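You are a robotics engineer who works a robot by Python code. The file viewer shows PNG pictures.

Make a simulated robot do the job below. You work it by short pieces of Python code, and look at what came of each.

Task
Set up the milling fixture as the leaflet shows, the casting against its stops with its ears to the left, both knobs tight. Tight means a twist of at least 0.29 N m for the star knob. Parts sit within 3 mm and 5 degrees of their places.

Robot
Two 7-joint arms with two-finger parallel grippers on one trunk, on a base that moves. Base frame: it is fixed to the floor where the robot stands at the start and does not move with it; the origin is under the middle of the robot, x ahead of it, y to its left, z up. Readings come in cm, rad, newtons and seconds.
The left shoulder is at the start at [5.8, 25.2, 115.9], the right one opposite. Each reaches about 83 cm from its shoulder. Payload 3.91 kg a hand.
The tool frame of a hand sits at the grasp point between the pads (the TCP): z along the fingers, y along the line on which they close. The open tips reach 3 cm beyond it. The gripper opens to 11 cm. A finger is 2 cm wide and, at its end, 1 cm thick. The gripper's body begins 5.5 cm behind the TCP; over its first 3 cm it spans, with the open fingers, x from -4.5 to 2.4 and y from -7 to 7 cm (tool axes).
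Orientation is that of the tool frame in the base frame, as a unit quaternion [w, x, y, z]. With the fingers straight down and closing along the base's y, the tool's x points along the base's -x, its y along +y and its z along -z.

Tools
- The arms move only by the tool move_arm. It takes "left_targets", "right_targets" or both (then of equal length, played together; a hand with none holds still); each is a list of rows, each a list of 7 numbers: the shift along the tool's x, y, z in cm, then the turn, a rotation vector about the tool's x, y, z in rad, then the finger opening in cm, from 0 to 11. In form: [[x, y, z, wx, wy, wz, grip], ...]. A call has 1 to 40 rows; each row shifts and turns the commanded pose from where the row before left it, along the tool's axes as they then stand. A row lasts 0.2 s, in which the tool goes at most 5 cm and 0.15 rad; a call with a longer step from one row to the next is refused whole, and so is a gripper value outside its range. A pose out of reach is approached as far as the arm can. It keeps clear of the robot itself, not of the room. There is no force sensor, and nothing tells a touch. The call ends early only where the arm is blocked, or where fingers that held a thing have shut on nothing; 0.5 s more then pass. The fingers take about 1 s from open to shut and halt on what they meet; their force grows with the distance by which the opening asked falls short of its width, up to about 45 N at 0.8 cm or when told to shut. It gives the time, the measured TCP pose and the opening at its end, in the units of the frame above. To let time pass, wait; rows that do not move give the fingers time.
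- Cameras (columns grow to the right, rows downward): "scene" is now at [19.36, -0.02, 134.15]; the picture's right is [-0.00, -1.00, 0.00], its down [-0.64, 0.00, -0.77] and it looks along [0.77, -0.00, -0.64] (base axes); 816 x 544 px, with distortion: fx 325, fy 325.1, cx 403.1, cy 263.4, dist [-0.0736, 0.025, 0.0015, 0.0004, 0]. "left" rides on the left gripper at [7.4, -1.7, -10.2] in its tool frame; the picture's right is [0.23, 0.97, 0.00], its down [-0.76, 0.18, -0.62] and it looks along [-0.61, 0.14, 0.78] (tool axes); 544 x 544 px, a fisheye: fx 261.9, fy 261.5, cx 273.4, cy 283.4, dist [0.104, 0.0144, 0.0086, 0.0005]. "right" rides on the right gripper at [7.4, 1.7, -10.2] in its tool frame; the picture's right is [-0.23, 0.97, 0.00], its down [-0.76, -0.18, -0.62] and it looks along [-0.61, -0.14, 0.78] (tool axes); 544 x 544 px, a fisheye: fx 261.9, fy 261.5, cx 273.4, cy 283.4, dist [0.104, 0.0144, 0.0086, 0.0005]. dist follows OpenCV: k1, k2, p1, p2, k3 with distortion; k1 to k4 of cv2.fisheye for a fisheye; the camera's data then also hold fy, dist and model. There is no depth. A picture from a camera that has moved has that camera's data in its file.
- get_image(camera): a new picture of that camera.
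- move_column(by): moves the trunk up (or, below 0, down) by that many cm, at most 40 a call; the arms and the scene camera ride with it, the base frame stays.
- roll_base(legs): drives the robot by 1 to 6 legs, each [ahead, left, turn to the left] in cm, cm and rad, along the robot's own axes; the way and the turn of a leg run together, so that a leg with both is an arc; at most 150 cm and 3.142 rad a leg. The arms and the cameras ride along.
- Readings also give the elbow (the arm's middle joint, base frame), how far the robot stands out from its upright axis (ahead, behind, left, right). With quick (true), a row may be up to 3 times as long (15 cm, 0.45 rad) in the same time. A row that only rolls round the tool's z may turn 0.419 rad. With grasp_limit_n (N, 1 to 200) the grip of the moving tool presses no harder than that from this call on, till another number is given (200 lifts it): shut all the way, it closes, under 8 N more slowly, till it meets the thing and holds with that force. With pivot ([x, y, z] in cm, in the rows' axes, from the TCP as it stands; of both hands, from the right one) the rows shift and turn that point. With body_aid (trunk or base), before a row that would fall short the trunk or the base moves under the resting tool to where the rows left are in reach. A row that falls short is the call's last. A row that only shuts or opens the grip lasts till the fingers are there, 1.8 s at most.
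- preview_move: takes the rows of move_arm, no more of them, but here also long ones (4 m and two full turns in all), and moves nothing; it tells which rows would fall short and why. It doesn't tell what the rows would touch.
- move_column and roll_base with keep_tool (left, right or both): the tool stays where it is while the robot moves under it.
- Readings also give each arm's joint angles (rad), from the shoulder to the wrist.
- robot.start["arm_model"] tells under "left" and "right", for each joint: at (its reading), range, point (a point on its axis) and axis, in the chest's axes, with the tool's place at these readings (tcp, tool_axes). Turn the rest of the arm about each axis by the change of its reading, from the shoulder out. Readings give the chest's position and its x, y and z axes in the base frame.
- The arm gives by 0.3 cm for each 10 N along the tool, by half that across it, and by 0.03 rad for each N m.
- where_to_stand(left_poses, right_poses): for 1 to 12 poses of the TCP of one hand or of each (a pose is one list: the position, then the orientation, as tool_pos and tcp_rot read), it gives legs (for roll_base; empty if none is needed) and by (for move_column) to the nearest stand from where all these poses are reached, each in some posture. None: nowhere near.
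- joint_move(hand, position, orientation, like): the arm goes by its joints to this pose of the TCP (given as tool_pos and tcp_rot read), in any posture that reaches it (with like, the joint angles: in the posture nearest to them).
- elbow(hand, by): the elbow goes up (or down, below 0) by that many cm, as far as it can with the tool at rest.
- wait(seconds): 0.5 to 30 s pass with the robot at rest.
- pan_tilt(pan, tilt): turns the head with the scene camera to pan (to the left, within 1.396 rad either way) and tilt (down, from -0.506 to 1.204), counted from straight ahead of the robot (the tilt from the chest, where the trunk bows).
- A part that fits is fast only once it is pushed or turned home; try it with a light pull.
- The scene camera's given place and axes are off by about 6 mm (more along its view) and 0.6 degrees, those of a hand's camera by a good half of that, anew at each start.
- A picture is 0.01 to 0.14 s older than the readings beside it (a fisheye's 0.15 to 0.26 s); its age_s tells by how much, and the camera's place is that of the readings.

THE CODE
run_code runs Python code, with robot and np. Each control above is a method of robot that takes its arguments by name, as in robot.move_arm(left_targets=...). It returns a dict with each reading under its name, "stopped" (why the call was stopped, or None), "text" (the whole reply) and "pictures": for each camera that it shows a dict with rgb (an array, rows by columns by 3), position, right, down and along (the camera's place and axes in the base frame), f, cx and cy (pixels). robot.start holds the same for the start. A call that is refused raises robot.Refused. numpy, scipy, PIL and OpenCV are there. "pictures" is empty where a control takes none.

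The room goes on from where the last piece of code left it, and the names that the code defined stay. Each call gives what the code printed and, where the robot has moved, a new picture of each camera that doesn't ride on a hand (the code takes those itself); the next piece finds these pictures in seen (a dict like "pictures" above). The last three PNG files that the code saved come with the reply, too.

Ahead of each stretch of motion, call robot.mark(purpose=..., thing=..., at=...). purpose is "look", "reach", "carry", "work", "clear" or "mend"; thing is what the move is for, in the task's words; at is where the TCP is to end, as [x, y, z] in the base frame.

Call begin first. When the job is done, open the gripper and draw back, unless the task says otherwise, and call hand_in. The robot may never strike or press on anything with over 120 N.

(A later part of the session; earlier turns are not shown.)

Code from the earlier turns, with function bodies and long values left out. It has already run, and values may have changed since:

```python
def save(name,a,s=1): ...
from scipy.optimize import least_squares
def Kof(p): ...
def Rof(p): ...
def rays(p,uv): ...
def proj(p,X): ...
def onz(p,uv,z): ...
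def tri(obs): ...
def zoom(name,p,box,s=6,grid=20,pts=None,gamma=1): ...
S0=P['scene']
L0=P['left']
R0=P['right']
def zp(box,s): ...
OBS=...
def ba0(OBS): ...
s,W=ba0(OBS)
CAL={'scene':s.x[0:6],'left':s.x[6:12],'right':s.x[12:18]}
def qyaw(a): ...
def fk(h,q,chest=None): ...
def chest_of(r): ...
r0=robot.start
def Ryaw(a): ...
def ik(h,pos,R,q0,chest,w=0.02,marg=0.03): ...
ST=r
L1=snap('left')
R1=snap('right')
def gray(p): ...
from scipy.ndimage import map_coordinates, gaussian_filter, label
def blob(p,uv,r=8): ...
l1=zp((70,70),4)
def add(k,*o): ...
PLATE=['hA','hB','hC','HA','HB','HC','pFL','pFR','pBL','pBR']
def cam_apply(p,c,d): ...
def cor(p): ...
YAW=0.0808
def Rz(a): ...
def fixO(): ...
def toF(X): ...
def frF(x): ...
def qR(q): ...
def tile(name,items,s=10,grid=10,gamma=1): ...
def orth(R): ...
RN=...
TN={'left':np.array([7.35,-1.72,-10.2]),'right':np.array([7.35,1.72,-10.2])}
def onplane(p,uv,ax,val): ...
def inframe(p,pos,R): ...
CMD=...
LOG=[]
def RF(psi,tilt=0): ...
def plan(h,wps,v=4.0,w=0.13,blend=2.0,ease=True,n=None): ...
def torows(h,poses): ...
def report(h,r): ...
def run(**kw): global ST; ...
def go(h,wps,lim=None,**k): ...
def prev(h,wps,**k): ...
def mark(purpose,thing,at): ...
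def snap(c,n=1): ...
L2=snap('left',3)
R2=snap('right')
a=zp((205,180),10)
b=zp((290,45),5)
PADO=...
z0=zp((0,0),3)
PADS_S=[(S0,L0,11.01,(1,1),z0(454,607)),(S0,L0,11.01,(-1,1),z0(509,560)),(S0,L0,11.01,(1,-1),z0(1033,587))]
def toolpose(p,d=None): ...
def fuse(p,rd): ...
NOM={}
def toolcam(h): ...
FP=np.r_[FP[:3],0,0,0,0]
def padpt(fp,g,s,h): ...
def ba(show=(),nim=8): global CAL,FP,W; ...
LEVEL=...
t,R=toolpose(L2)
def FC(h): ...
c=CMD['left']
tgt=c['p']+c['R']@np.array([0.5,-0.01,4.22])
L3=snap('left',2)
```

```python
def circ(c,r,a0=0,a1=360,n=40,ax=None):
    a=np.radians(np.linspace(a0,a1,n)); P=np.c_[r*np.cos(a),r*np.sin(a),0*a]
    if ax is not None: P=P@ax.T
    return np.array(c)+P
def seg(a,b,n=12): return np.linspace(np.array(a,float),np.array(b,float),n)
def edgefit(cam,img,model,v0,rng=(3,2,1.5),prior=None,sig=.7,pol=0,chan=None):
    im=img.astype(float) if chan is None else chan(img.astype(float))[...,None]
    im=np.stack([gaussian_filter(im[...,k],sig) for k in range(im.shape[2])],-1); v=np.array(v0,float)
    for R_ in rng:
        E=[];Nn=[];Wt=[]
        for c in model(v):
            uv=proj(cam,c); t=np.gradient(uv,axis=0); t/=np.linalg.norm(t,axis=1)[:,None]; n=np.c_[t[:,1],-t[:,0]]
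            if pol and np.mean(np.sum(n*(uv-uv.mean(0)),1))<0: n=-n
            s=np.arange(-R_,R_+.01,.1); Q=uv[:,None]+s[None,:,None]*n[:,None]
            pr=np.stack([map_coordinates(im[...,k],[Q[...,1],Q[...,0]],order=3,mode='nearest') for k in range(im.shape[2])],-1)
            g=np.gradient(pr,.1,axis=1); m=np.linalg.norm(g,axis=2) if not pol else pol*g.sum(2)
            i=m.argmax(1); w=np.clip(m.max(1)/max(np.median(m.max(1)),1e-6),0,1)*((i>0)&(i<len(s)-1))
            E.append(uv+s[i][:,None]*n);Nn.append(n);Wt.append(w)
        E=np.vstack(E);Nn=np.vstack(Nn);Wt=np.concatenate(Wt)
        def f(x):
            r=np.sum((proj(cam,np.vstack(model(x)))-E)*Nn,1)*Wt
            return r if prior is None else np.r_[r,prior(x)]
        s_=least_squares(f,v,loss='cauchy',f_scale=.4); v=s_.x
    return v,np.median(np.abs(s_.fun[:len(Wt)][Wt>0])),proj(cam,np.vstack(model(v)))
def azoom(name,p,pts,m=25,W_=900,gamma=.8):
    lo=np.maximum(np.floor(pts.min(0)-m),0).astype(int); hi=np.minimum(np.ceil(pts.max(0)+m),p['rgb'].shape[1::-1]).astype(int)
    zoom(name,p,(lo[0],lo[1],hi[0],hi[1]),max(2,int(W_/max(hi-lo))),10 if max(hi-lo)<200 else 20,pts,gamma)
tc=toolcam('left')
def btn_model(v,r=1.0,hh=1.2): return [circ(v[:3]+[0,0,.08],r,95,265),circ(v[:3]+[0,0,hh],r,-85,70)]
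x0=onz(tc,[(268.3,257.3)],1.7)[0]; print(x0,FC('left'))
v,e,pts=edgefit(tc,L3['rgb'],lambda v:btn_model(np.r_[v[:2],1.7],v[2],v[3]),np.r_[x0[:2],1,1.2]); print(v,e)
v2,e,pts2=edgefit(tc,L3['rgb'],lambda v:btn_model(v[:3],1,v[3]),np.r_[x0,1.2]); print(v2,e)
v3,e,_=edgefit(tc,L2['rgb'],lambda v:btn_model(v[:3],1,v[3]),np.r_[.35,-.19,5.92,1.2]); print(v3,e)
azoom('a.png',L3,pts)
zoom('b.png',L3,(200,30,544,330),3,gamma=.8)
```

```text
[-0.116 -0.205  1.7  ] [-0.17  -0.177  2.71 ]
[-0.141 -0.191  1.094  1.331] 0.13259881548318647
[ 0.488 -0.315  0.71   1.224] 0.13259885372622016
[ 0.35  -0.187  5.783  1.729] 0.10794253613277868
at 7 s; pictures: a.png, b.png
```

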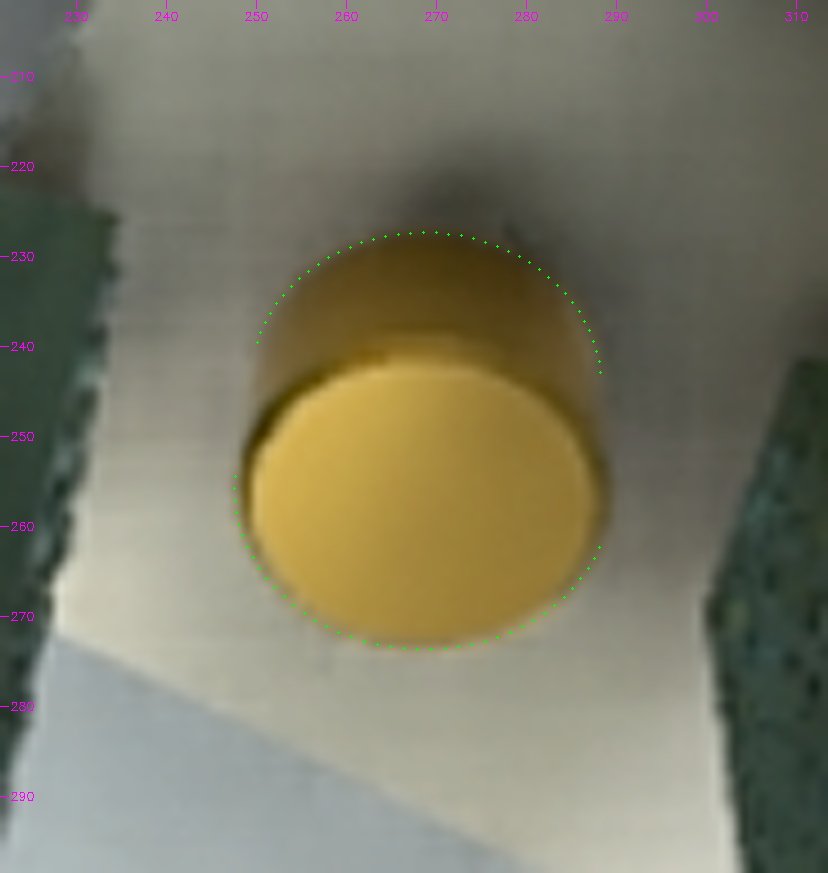

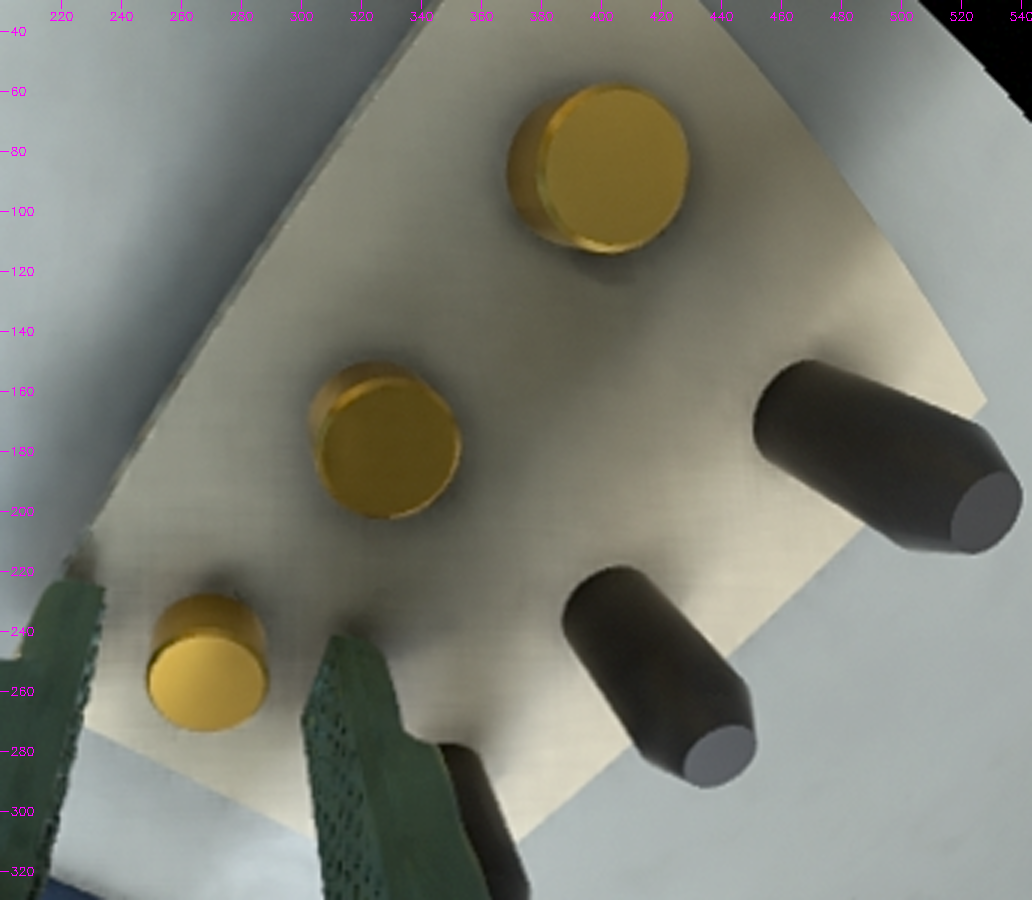

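```python
def boxd(P,lo,hi): 
    d=np.maximum(np.array(lo)-P,P-np.array(hi)); return np.where((d>0).any(1),np.linalg.norm(np.maximum(d,0),axis=1),d.max(1))
def postpts():
    o=[]
    for v in (9.5,-9.5):
        o+=[np.r_[frF([0,v,z]),1.05] for z in np.arange(0,13.6,.5)]+[np.r_[frF([0,v,z]),.5] for z in np.arange(14,17.6,.5)]
    return np.array(o)
def capd(P,a,b):
    t=np.clip((P-a)@(b-a)/((b-a)@(b-a)),0,1); return np.linalg.norm(P-a-t[:,None]*(b-a),axis=1)
def clear(h,p,R,g,elbow=None,obs=None):
    O=postpts() if obs is None else obs; P=(O[:,:3]-p)@R; s=-1 if h=='left' else 1; yb=max(5.6,g/2+1.7)
    d={'body':boxd(P,[-2.4,-yb,-10.9],[2.4,yb,-5.5]),'bump':boxd(P,[-4.7,-1.9,-11.5],[-2,1.9,-7]),'fing':boxd(P,[-1.2,-g/2-1.7,-6],[1.1,g/2+1.6,2.8]),
       'cam':boxd(P,[6,s*1.9-2.2,-13.8],[10.6,s*1.9+2.2,-8.8]),'brk':capd(P,np.array([2,0,-12.]),np.array([8,s*1.9,-12]))-1.5,'disc':capd(P,np.array([0,0,-12.]),np.array([0,0,-15.]))-3.9,'wrist':np.linalg.norm(P-[0,0,-19],axis=1)-5.7}
    if elbow is not None: d['fore']=capd(O[:,:3],p-19*R[:,2],np.array(elbow))-5
    return {k:round(float((v-O[:,3]).min()),1) for k,v in d.items()}
def check(h,poses,obs=None,verbose=False):
    ch=chest_of(ST); q=np.array(ST[h+'_joint angles']); m={}; em=0
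    for p,R,g in poses:
        q,e=ik(h,p,R,q,ch); el=fk(h,q,ch)[2][3]; c=clear(h,p,R,g,el,obs); em=max(em,e)
        for k in c: m[k]=min(m.get(k,99),c[k])
        if verbose: print(np.round(toF(p),1),np.round(q,2),round(e,2),np.round(el),min(c.items(),key=lambda x:x[1]))
    print(len(poses),'rows; min clear',m,'ikerr',round(em,2),'q',np.round(q,2),'elbow',np.round(el))
for k,psi in (('hA',-70),('hB',-20),('hC',-120),('hC',-60),('hC',-90),('hC',-110)):
    print(k,psi,clear('left',W[k]+[0,0,3],RF(psi),3.5))
def Fp(u,v,z): return frF([u,v,z])
check('left',plan('left',[(CMD['left']['p']+[0,0,6],None,0),(Fp(-10.5,14,8),None,None),(Fp(-9,4,8),None,None),(W['hA']+[0,0,7],None,None),(W['hA']+[0,0,3],None,None)]),verbose=True)
mark("reach","first rest button",CMD['left']['p'])
go('left',[(None,None,0)],n=1,lim=45)
L4=snap('left',2)
mark("carry","first rest button",W['hA']+[0,0,7])
go('left',[(CMD['left']['p']+[0,0,5.5],None,None)],v=2)
L5=snap('left',2);S5=snap('scene',3)
tile('a.png',[(L4,(220,195,320,295)),(L5,(220,195,320,295))],7,gamma=.8)
zoom('b.png',S5,(190,390,290,470),10)
```

```text
hA -70 {'body': 2.0, 'bump': 6.7, 'fing': 4.0, 'cam': 4.6, 'brk': 4.3, 'disc': 3.2, 'wrist': 3.0}
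hB -20 {'body': 3.0, 'bump': 8.0, 'fing': 4.6, 'cam': 3.9, 'brk': 3.9, 'disc': 3.5, 'wrist': 3.2}
hC -120 {'body': 2.1, 'bump': 0.3, 'fing': 3.3, 'cam': 1.5, 'brk': 3.1, 'disc': 1.5, 'wrist': 1.5}
hC -60 {'body': 1.9, 'bump': 0.6, 'fing': 3.1, 'cam': 4.8, 'brk': 5.7, 'disc': 1.5, 'wrist': 1.5}
hC -90 {'body': 2.8, 'bump': 0.5, 'fing': 4.0, 'cam': 1.1, 'brk': 2.6, 'disc': 1.5, 'wrist': 1.5}
hC -110 {'body': 2.6, 'bump': 0.3, 'fing': 3.8, 'cam': 0.3, 'brk': 2.4, 'disc': 1.5, 'wrist': 1.5}
[-7.9 26.2  3. ] [ 1.92  1.   -1.66  2.47  1.43 -1.51  0.25] 0.0 [ 45.  49. 114.] ('bump', 12.6)
[-7.9 26.1  5.4] [ 1.93  1.   -1.57  2.48  1.5  -1.57  0.25] 0.0 [ 45.  49. 115.] ('bump', 12.6)
[-8.2 24.7  7.5] [ 2.03  0.94 -1.59  2.48  1.59 -1.56  0.31] 0.04 [ 46.  48. 117.] ('bump', 11.4)
[-8.9 21.5  8.1] [ 2.04  0.82 -1.58  2.48  1.61 -1.56  0.43] 0.0 [ 50.  45. 117.] ('bump', 9.0)
[-9.7 17.7  8. ] [ 2.05  0.67 -1.58  2.45  1.61 -1.55  0.56] 0.0 [ 53.  42. 117.] ('bump', 6.8)
[-10.1  13.8   8. ] [ 2.05  0.52 -1.58  2.4   1.61 -1.55  0.65] 0.0 [ 56.  37. 117.] ('body', 4.6)
[-9.9 10.   8. ] [ 2.07  0.38 -1.6   2.31  1.62 -1.53  0.7 ] 0.0 [ 58.  33. 118.] ('body', 2.8)
[-9.1  6.3  8. ] [ 2.07  0.27 -1.6   2.2   1.62 -1.52  0.7 ] 0.0 [ 59.  30. 118.] ('body', 3.0)
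[-7.   3.7  7.6] [ 2.05  0.2  -1.6   2.08  1.61 -1.53  0.64] 0.0 [ 59.  28. 118.] ('body', 2.0)
[-4.7  2.7  6. ] [ 2.08  0.18 -1.68  1.98  1.61 -1.45  0.57] 0.0 [ 60.  27. 118.] ('body', 1.6)
[-3.7  2.4  4. ] [ 2.05  0.17 -1.71  1.94  1.57 -1.43  0.54] 0.0 [ 60.  27. 117.] ('fore', 1.7)
[-3.7  2.4  3. ] [ 2.01  0.17 -1.71  1.94  1.53 -1.44  0.54] 0.0 [ 60.  27. 116.] ('fore', 0.7)
12 rows; min clear {'body': 1.6, 'bump': 5.9, 'fing': 5.1, 'cam': 4.6, 'brk': 4.3, 'disc': 3.2, 'wrist': 3.0, 'fore': 0.7} ikerr 0.04 q [ 2.01  0.17 -1.71  1.94  1.53 -1.44  0.54] elbow [ 60.  27. 116.]
left t 7.9 F [-7.75 26.19  2.11] err [ 0.12 -0.03 -0.  ] [-0.002  0.004  0.   ] gap 2.04 q [1.908, 0.991, -1.677, 2.459, 1.398, -1.492, 0.251] stop None
  >> ["left joints allow a turn about the tool's z of: [3.142, -2.793]"]
left t 9.4 F [-7.89 26.19  7.58] err [-0.02 -0.03 -0.03] [-0.002  0.004  0.   ] gap 2.04 q [2.012, 0.998, -1.569, 2.477, 1.588, -1.573, 0.253] stop None
  >> ["left joints allow a turn about the tool's z of: [3.142, -2.618]"]
at 9 s; pictures: scene, a.png, b.png
```

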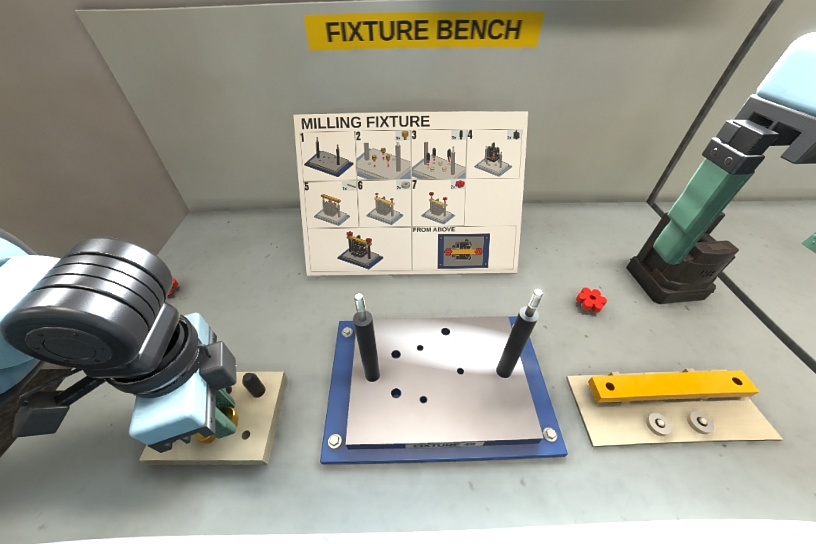

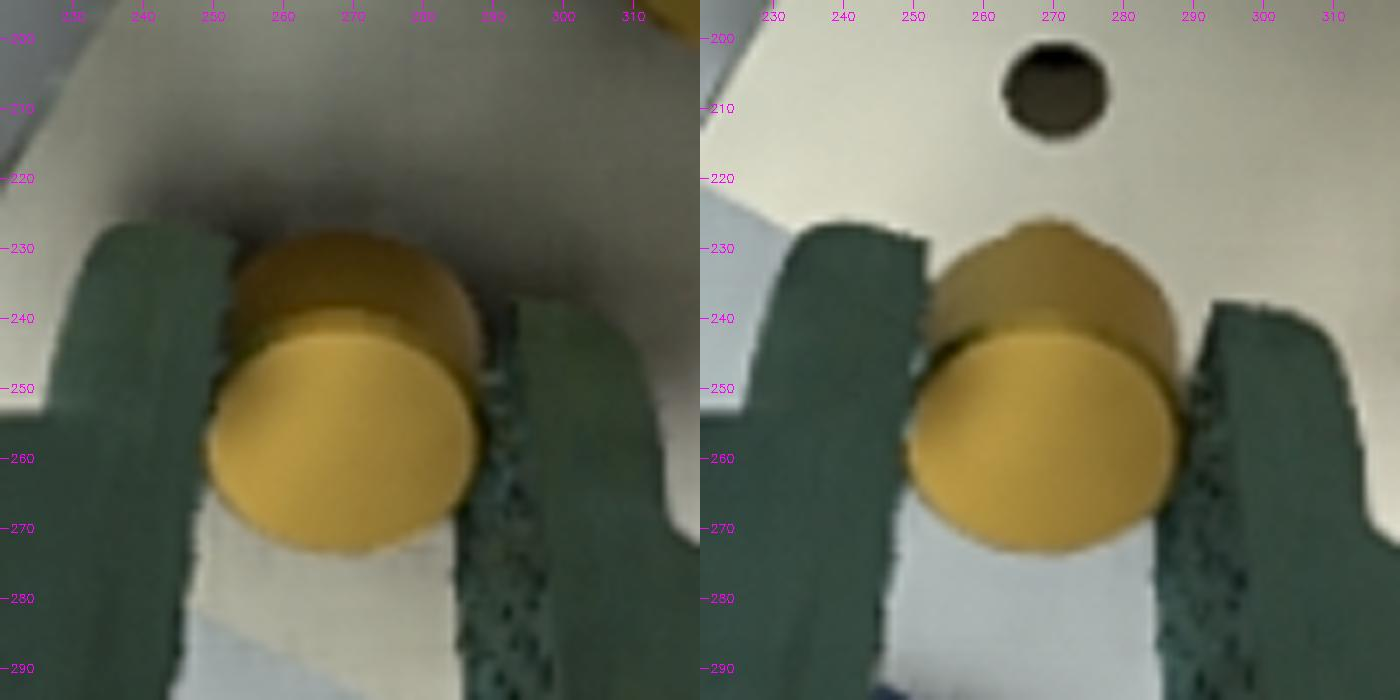

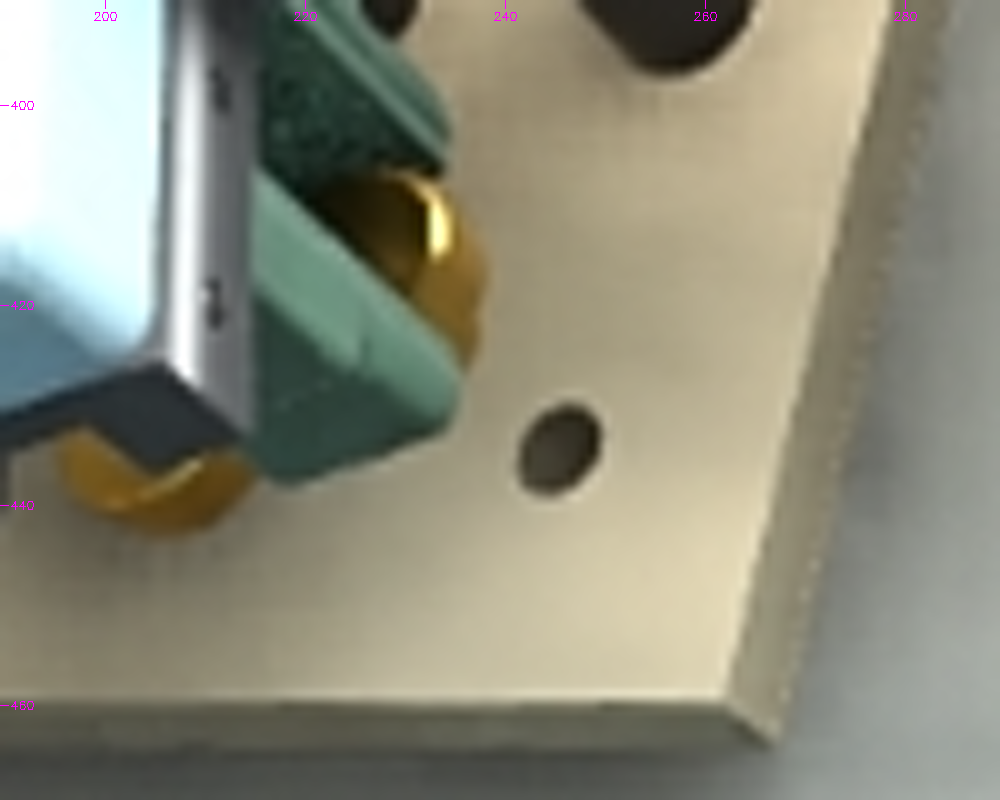

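```python
R=RF(-70); off=np.array([-0.15,-0.19,0])
tgt=W['hA']-R@off+[0,0,7.0]-Rz(YAW)@[0.13,-0.02,0]
mark("carry","first rest button",tgt-[0,0,4])
go('left',[(Fp(-10.5,14,8),None,None),(Fp(-9,3,7.6),None,None),(tgt,None,None,3)])
L6=snap('left',2);S6=snap('scene',2);R6=snap('right',2)
print(ST['left_elbow'],clear('left',tgt-[0,0,4],R,3,np.array(ST['left_elbow'])-[0,0,3]))
zoom('a.png',L6,(0,0,544,400),2,gamma=.9,grid=50)
zoom('b.png',R6,(300,40,544,300),4,gamma=.9,grid=20)
```

```text
left t 10.8 F [-10.15  13.69   7.85] err [-6.43 11.08  0.85] [-0.002  0.004  0.002] gap 0.0 q [2.033, 0.513, -1.58, 2.389, 1.6, -1.553, 0.651] stop stopped in row 5 (left hand): the held thing left the tool; the commanded pose is now the measured one
  >> ["left joints allow a turn about the tool's z of: [3.665, -2.269]", 'stopped in row 5 (left hand): the held thing left the tool; the commanded pose is now the measured one']
Traceback (most recent call last):
  File "code22", line 5, in <module>
    go('left',[(Fp(-10.5,14,8),None,None),(Fp(-9,3,7.6),None,None),(tgt,None,None,3)])
    ~~^^^^^^^^^^^^^^^^^^^^^^^^^^^^^^^^^^^^^^^^^^^^^^^^^^^^^^^^^^^^^^^^^^^^^^^^^^^^^^^^
  File "code14", line 50, in go
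    return run(**kw)
  File "code14", line 45, in run
    if r['stopped']: raise RuntimeError('stopped: '+str(r['stopped']))
                     ^^^^^^^^^^^^^^^^^^^^^^^^^^^^^^^^^^^^^^^^^^^^^^^^^
RuntimeError: stopped: stopped in row 5 (left hand): the held thing left the tool; the commanded pose is now the measured one
at 11 s; pictures: scene
```

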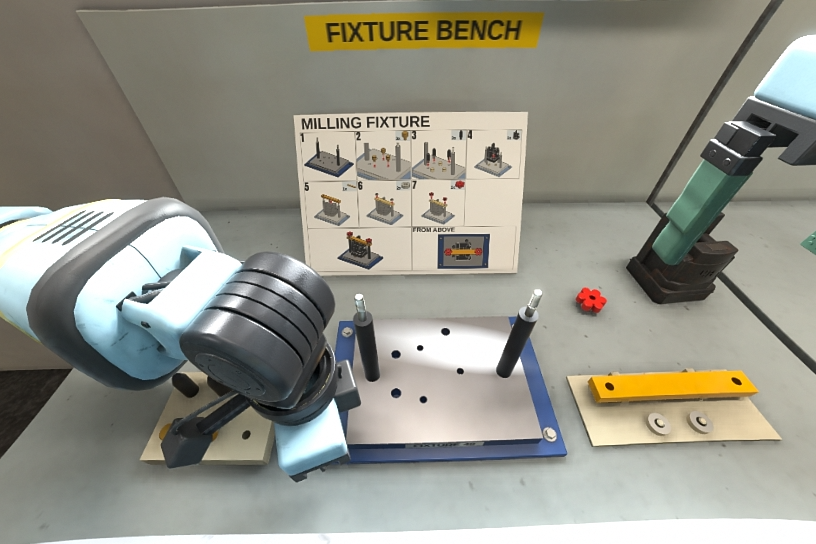

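```python
def resync(h,r=None):
    r=r or ST; CMD[h]=dict(p=np.array(r[h+'_tool_pos'],float),R=qR(r[h+'_tcp_rot']),g=CMD[h]['g'])
resync('left')
L6=snap('left',2);S6=snap('scene',2);R6=snap('right',2)
zoom('a.png',L6,(0,0,544,544),2,gamma=.8,grid=50)
zoom('b.png',R6,(0,0,544,544),2,gamma=.8,grid=50)
zoom('c.png',S6,(100,300,500,544),3,gamma=.8,grid=50)
print(ST['text'])
```

```text
time_s: 10.8
left_tool_pos: [51.95, 6.73, 97.61]
left_tcp_rot: [-0.001, 0.539, 0.842, -0.002]
left_finger_gap: 0.0
left_joint angles: [2.033, 0.513, -1.58, 2.389, 1.6, -1.553, 0.651]
left_elbow: [55.95, 37.63, 117.25]
right_tool_pos: [59.84, -27.13, 120.15]
right_tcp_rot: [0.0, -0.043, 0.999, 0.0]
right_finger_gap: 10.98
right_joint angles: [0.272, 2.391, 0.628, 2.103, -0.696, 1.438, -2.334]
right_elbow: [39.09, -49.82, 141.16]
left joints allow a turn about the tool's z of: [3.665, -2.269]
trunk travel left (down, up): [-42.2, 9.2]
robot x, y, heading: [23.39, -4.44, 0.083]
stands out: [42.4, 28.1, 45.0, 54.4]
chest position: [26.94, -4.23, 116.91]
chest axes: [[0.9071, 0.0781, -0.4137], [-0.086, 0.9963, -0.0005], [0.4121, 0.036, 0.9104]]
head pan, tilt: [-0.019, 0.777]
stopped in row 5 (left hand): the held thing left the tool; the commanded pose is now the measured one
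at 11 s; pictures: a.png, b.png, c.png
```

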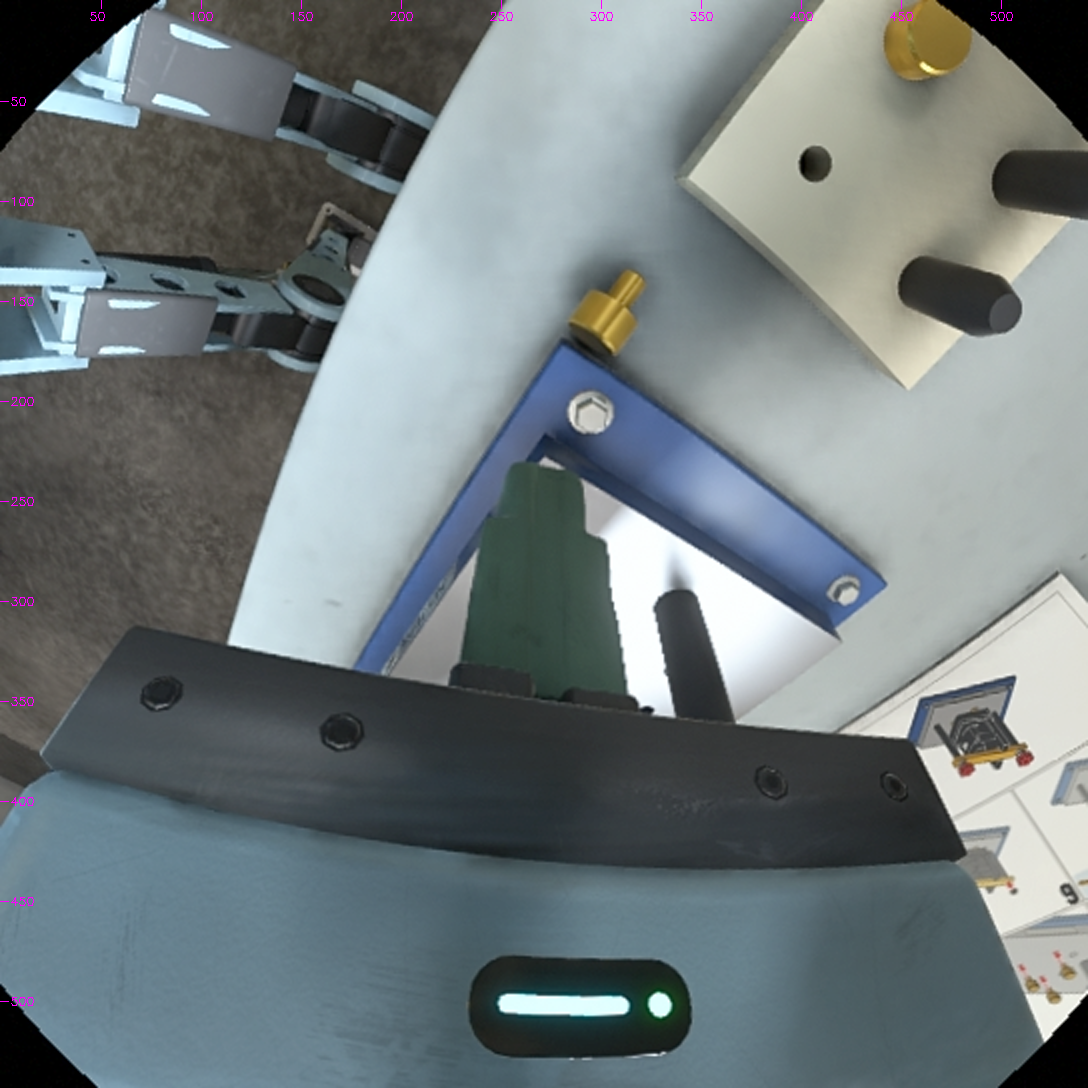

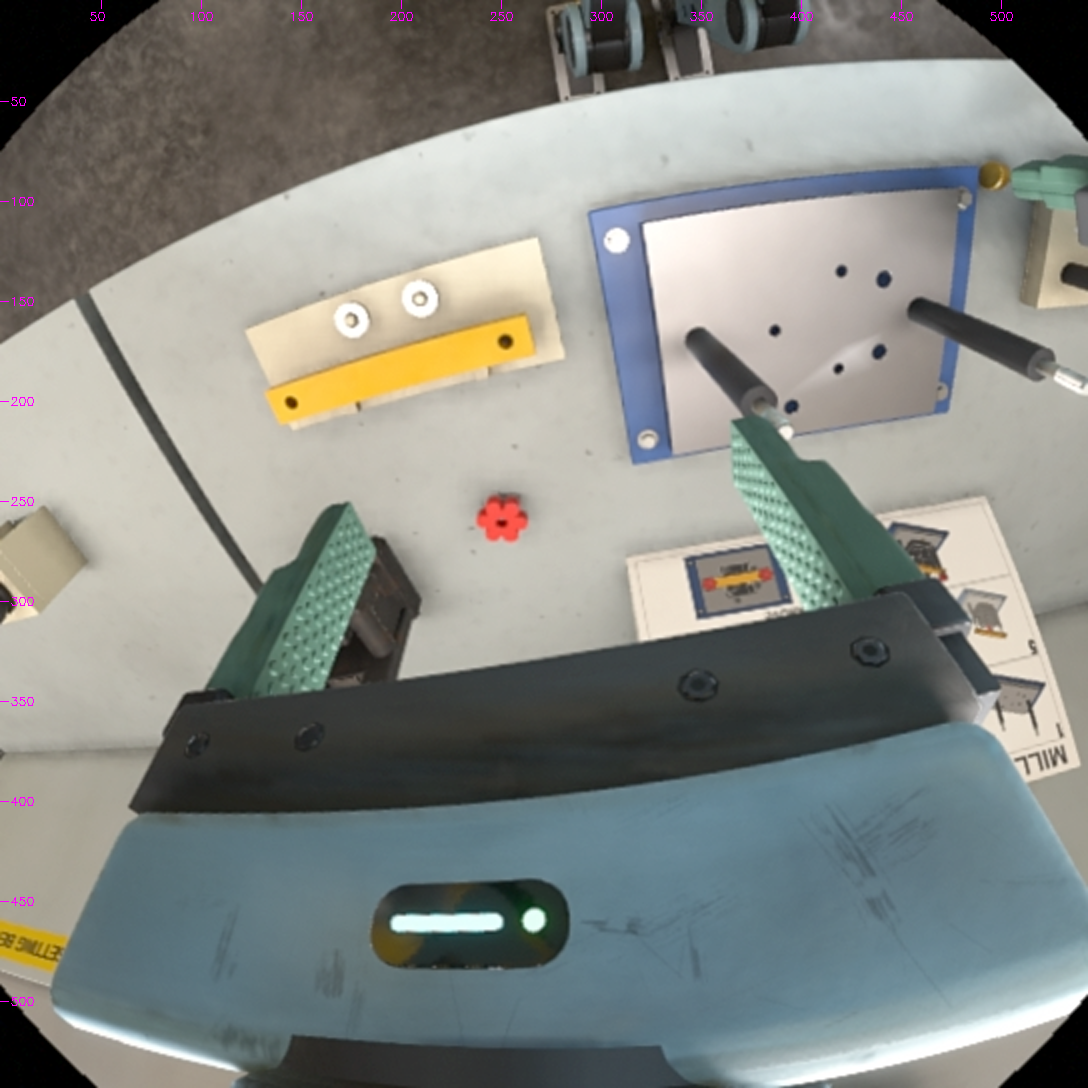

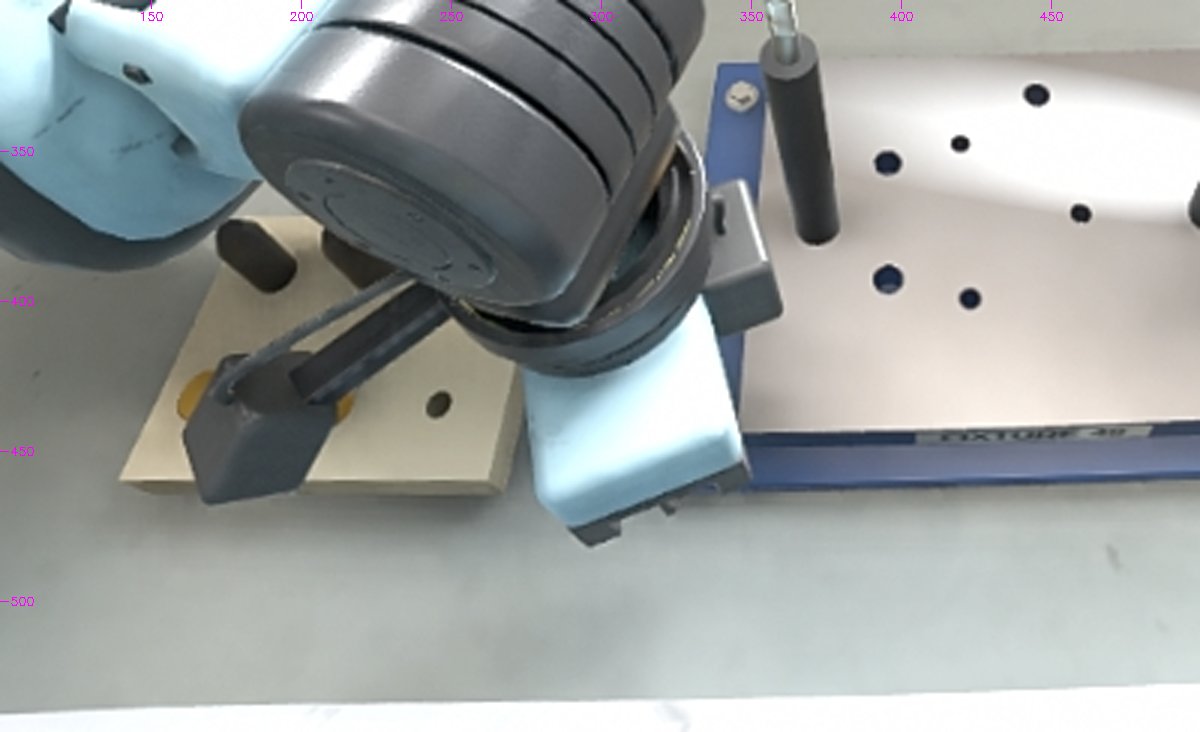

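```python
print([ (l[0]['left']['g']) for l in LOG])
L6b=snap('left',3); print(np.abs(L6b['rgb'].astype(int)-L6['rgb'])[130:185,280:330].max())
L6=L6b
for p in (L3,L5,L6,R6): fuse(p,p['rd'])
zoom('a.png',L6,(260,120,350,240),9,grid=10,gamma=.8)
zoom('b.png',R6,(465,65,535,125),12,grid=10,gamma=.8)
ch=chest_of(ST); p,Rt,pts=fk('left',ST['left_joint angles'],ch)
wr,el=pts[5],pts[3]; d=(el-wr)/np.linalg.norm(el-wr); e1=np.cross(d,[0,0,1]);e1/=np.linalg.norm(e1); e2=np.cross(d,e1)
ax=np.c_[e1,e2,d]
Sc=cor(S6)
pp=np.vstack([circ(wr+d*14,6,ax=ax,n=120),seg(wr,el,31),circ(wr+d*8,3,ax=ax,n=60),circ(wr+e1*3.5,4,ax=np.c_[d,e2,e1],n=80),circ(wr-e1*3.5,4,ax=np.c_[d,e2,e1],n=80)])
zoom('c.png',S6,(0,160,400,500),3,pts=proj(Sc,pp))
```

```text
[3.7999999999999985, 3.799999999999998, 0.0, 0.0, 0.0]
8
at 11 s; pictures: a.png, b.png, c.png
```

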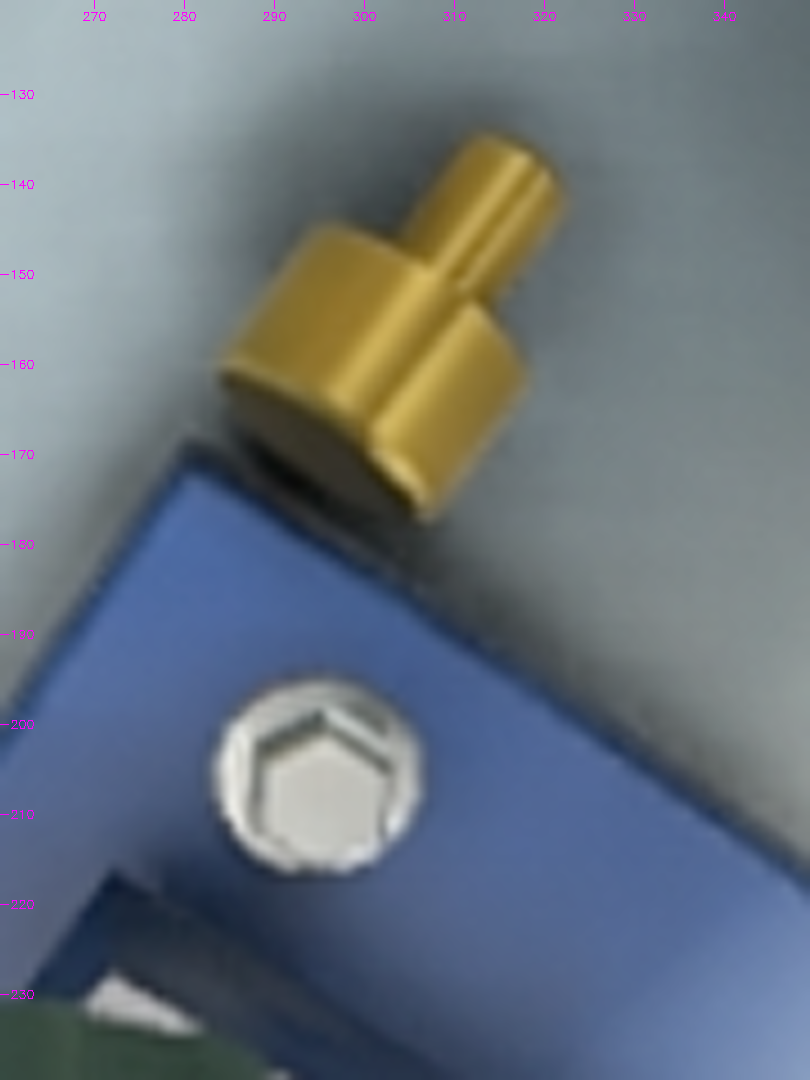

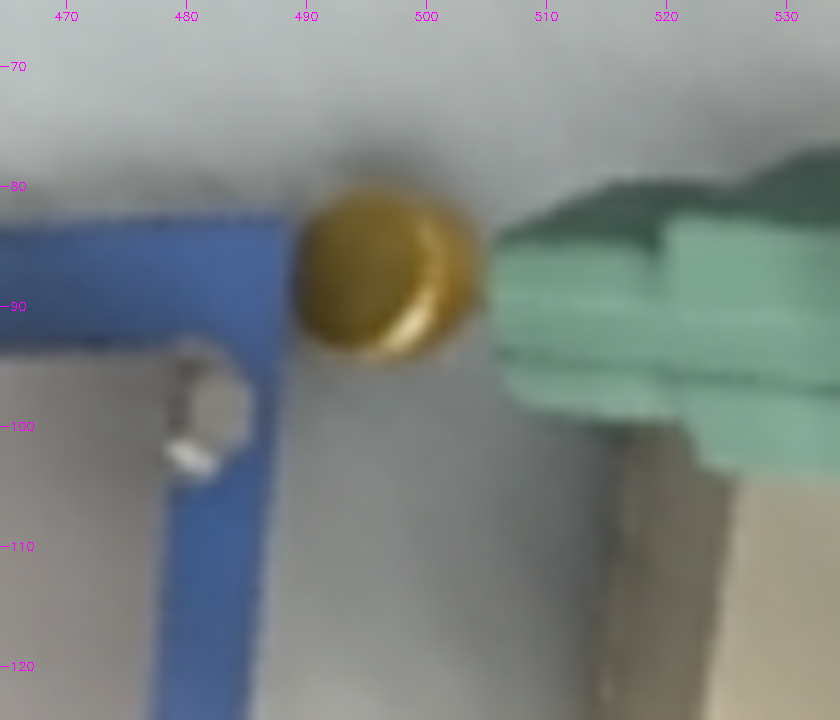

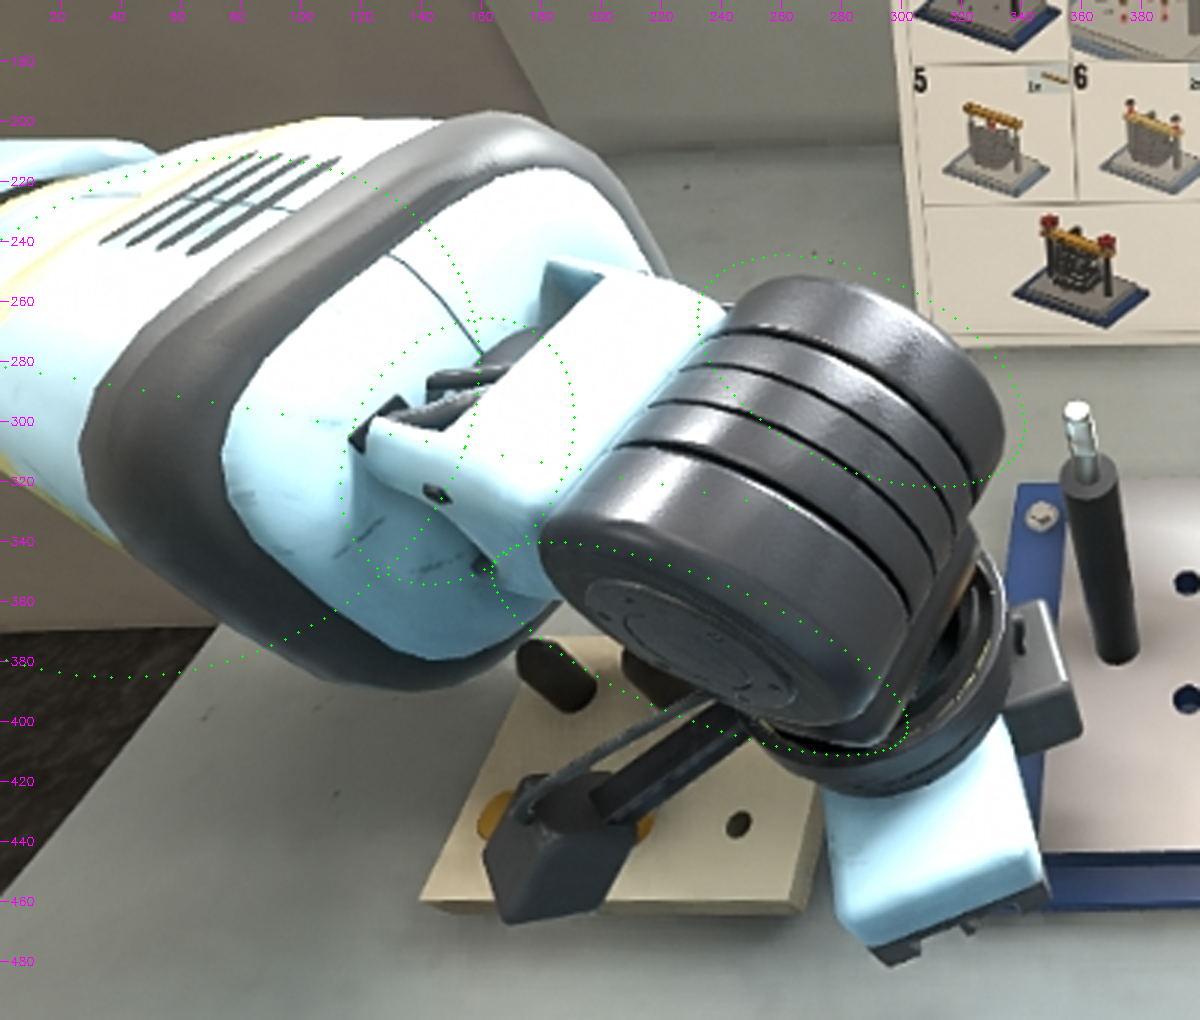

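```python
a=zp((260,120),9); b=zp((200,30),3); z2=zp((0,0),2)
add('btn1',(L3,np.array([268.3,257.3])));add('btn2',(L3,b(389,448)));add('btn3',(L3,b(617,165)));add('pin2',(L3,b(720,756)));add('pin3',(L3,b(987,512)));add('kBL',(L3,b(988,402)))
zoom('a.png',L6,(330,0,544,210),5,grid=10,gamma=.8)
zoom('b.png',L6,(400,260,460,330),8,grid=10,gamma=.8)
for k in ['hA','hB','hC','HA','HB','HC']: add(k,(R6,blob(R6,proj(cor(R6),W[k])[0],8)[0]),(S6,blob(S6,proj(cor(S6),W[k])[0],8)[0]))
for k in ['bFL','pFL','kFR','kBR','pin1','bBL','pBL','btn2']: print(k,proj(cor(L6),W[k]))
```

```text
bFL [[282.805 171.33 ]]
pFL [[273.708 228.451]]
kFR [[344.562  89.052]]
kBR [[455.817 194.374]]
pin1 [[503.046 156.702]]
bBL [[444.728 292.666]]
pBL [[422.172 321.145]]
btn2 [[470.694  17.009]]
at 11 s; pictures: a.png, b.png
```

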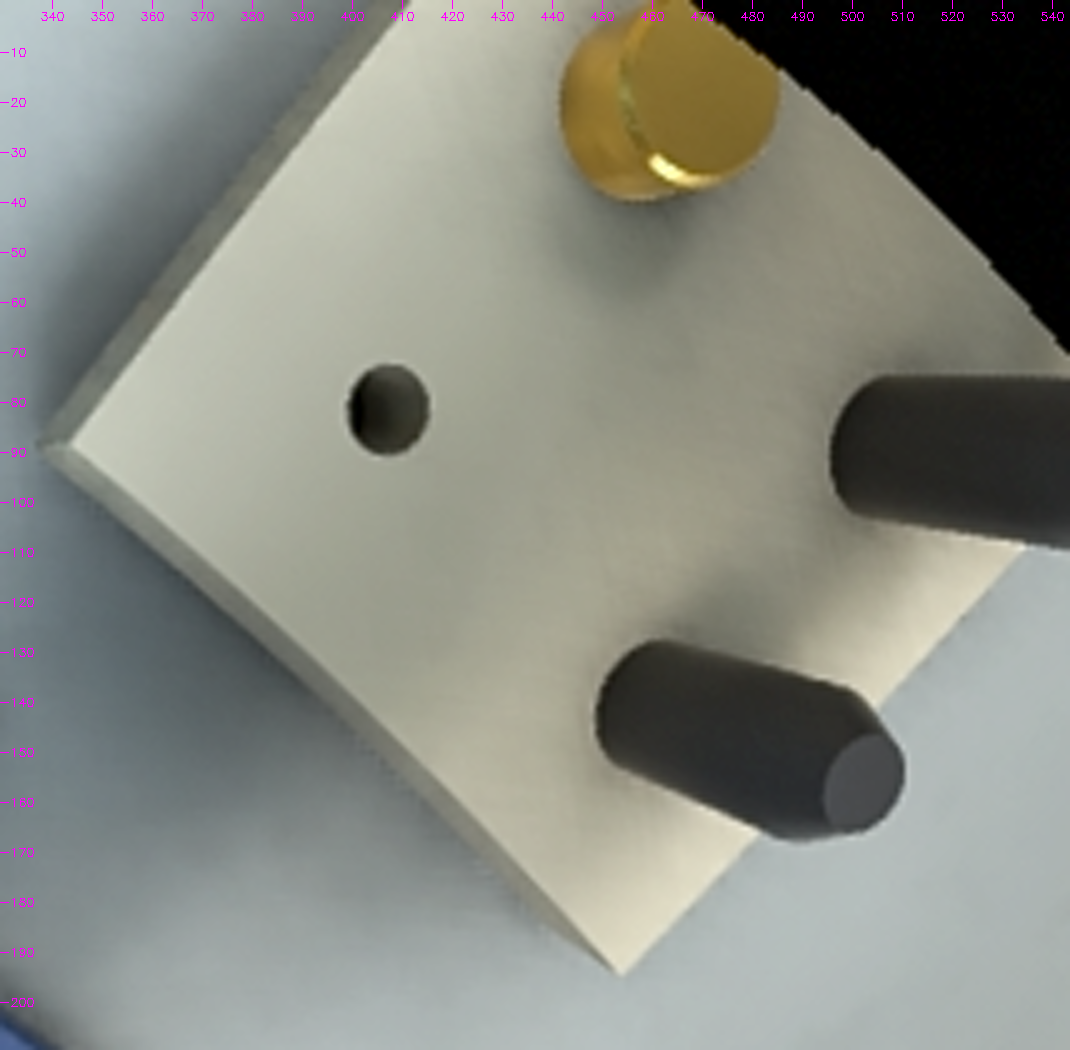

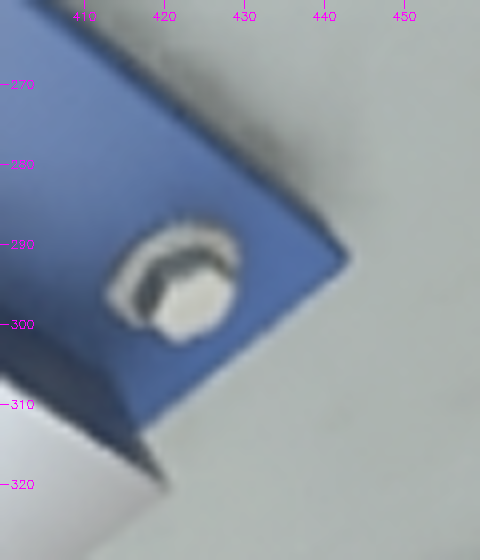

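```python
c=zp((330,0),5); d=zp((400,260),8); e=zp((465,65),12); g=zp((190,390),10)
add('bFL',(L6,a(188,470)),(R6,e(288,218)));add('pFL',(L6,a(113,971)));add('kFR',(L6,c(70,446)),(S5,g(724,703)));add('kBR',(L6,c(622,976)));add('pin1',(L6,c(864,784)));add('bBL',(L6,d(351,260)));add('pBL',(L6,d(171,494)))
add('k1',(L6,c(388.5,409.5)),(S5,g(560,449)),(L5,blob(L5,(270.3,207.6),12)[0]),(S6,blob(S6,(245.5,434),8)[0]))
add('kFRb',(L6,c(38,443)),(S5,g(776,744)))
add('fall',(L6,a(320,447)),(R6,e(360,272)))
for k in ['hA','hB','hC','HA','HB','HC']: add(k,(S5,blob(S5,proj(cor(S5),W[k])[0],8)[0]))
LEVEL[-1]=['kFR','kFL','kBL','kBR','k1']
t=zp((220,195),7)
PADO+=[('left',2.04,(1,-1),t(929-700,241)),('left',2.04,(1,1),t(1213-700,301))]
ba(['hA','hB','hC','HA','HB','HC','pFL','pFR','pBL','bFL','bBL','kFR','kBR','k1','kFRb','fall','btn1','btn2','btn3','pin1','pin2','pin3','studL','studR'])
Lc=cor(L6); zt=W['fall'][2]
P_=toF(onz(Lc,[a(218,362),a(433,524),a(326,220),a(532,376),a(477,130),a(569,195),a(404,238),a(494,306),a(535,148)],zt)); print(P_)
```

```text
rms 0.6649119395080141 FP [ 0.976  2.697  0.098 -0.164 -0.127 -0.07   0.016] [0.009 0.181 0.014 0.071 0.065 0.073 0.098]
[[-0.123  0.325 -0.711 -0.007 -0.007  0.012  0.085  0.146  0.146  0.002  0.002  0.001]
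 [ 0.084 -0.126  0.488 -0.002  0.    -0.     0.073  0.121  0.155  0.002  0.001  0.001]
 [ 0.224  0.192 -0.106  0.001  0.004  0.002  0.104  0.127  0.155  0.002  0.002  0.001]]
pads [-0.1  0.1  0.   0.8 -0.5  0.1  0.3 -1.   0.5  0.1 -0.8 -0.3 -0.1  0.6 -0.1 -0.4  0.9 -0.6  0.4  0.4 -0.3  0.7  0.2  0.2 -0.3 -1.9 -0.6 -0.9  0.1
 -0.9  0.5  1.2]
right [-0.024  0.006  0.01   0.     0.     0.001]
scene [-0.003  0.007 -0.012  0.     0.     0.   ]
scene [ 0.002  0.004 -0.012  0.     0.     0.   ]
right [ 0.028 -0.019  0.039  0.001 -0.001 -0.001]
left [ 0.026  0.09  -0.037  0.    -0.     0.001]
left [-0.092 -0.012 -0.115  0.     0.    -0.001]
left [-0.039 -0.094  0.001 -0.     0.     0.   ]
left [ 0.076 -0.042  0.029 -0.    -0.001  0.   ]
hA [-3.723  2.426 -0.09 ] [0.1 0.1 0.1 0.2 0.1 0.1 0.1 0.1]
hB [ 4.265  2.448 -0.088] [0.1 0.1 0.1 0.3 0.1 0.1 0.1 0.1]
hC [ 0.273 -3.168 -0.087] [0.1 0.1 0.3 0.2 0.2 0.1 0.  0.1 0.1]
HA [-2.725  6.139 -0.087] [0.1 0.4 0.2 0.1 0.2 0.1 0.1 0.1]
HB [ 3.247  6.146 -0.086] [0.2 0.1 0.1 0.4 0.1 0.1 0.  0. ]
HC [ 7.107 -1.771 -0.095] [0.2 0.3 0.3 0.3 0.1 0.4 0.6 0.3 0.2]
pFL [-9.237 12.536 -0.097] [0.3 0.3 0.8 0.7 0.4 0.4]
pFR [ -9.214 -12.41   -0.102] [0.6 0.3 0.5 0.4 0.4 0.1]
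pBL [ 9.707 12.489 -0.086] [0.2 0.2 0.1]
bFL [-10.696  15.912  -2.348] [0.1 0.6 0.5 0.2 0.3 0.5 0.3 0.1]
bBL [11.095 15.968 -2.325] [0.3 0.3 0.4 0.1]
kFR [-10.755  22.946  -1.012] [0.2 0.3 0.2 0.2 0.4 0.8 0.1 0.3 0.2]
kBR [ 1.149 23.034 -0.992] [0.3 0.5 0.5 0.3 0.4 0.8 0.4]
k1 [-7.781 25.97  -1.006] [0.1 0.1 0.2 0.1]
kFRb [-10.711  23.085  -3.381] [0.1 0.2]
fall [-10.003  16.744  -1.868] [0.  0.1]
btn1 [-7.765 25.926  0.256] [0.4 0.1 0.9 0.3 0.2 0.2 0.1]
btn2 [-7.776 30.948  0.244] [0.1 0.1 0.5 0.2 0.2 0.  0. ]
btn3 [-7.775 35.954  0.249] [0.3 0.2 0.2 0.2 0.1 0.1]
pin1 [-1.795 25.963  3.422] [0.3 0.2 0.3 0.4 0.4 0.2]
pin2 [-1.789 30.93   3.419] [0.3 0.1 0.2 0.2 0.2 0.1 0.1]
pin3 [-1.785 35.932  3.418] [0.3 0.3 0.3 0.7 0.1 0.1]
studL [ 0.041  9.499 17.651] [0.2 0.3 0.3 0.2]
studR [-0.01  -9.41  17.643] [0.3 1.  0.2]
[[-11.081  16.855  -1.868]
 [ -8.862  16.745  -1.868]
 [-11.019  18.254  -1.868]
 [ -8.944  18.19   -1.868]
 [-10.467  19.481  -1.868]
 [ -9.583  19.5    -1.868]
 [-10.437  18.485  -1.868]
 [ -9.535  18.462  -1.868]
 [-10.019  19.632  -1.868]]
at 11 s; pictures: none, as the robot has not moved
```

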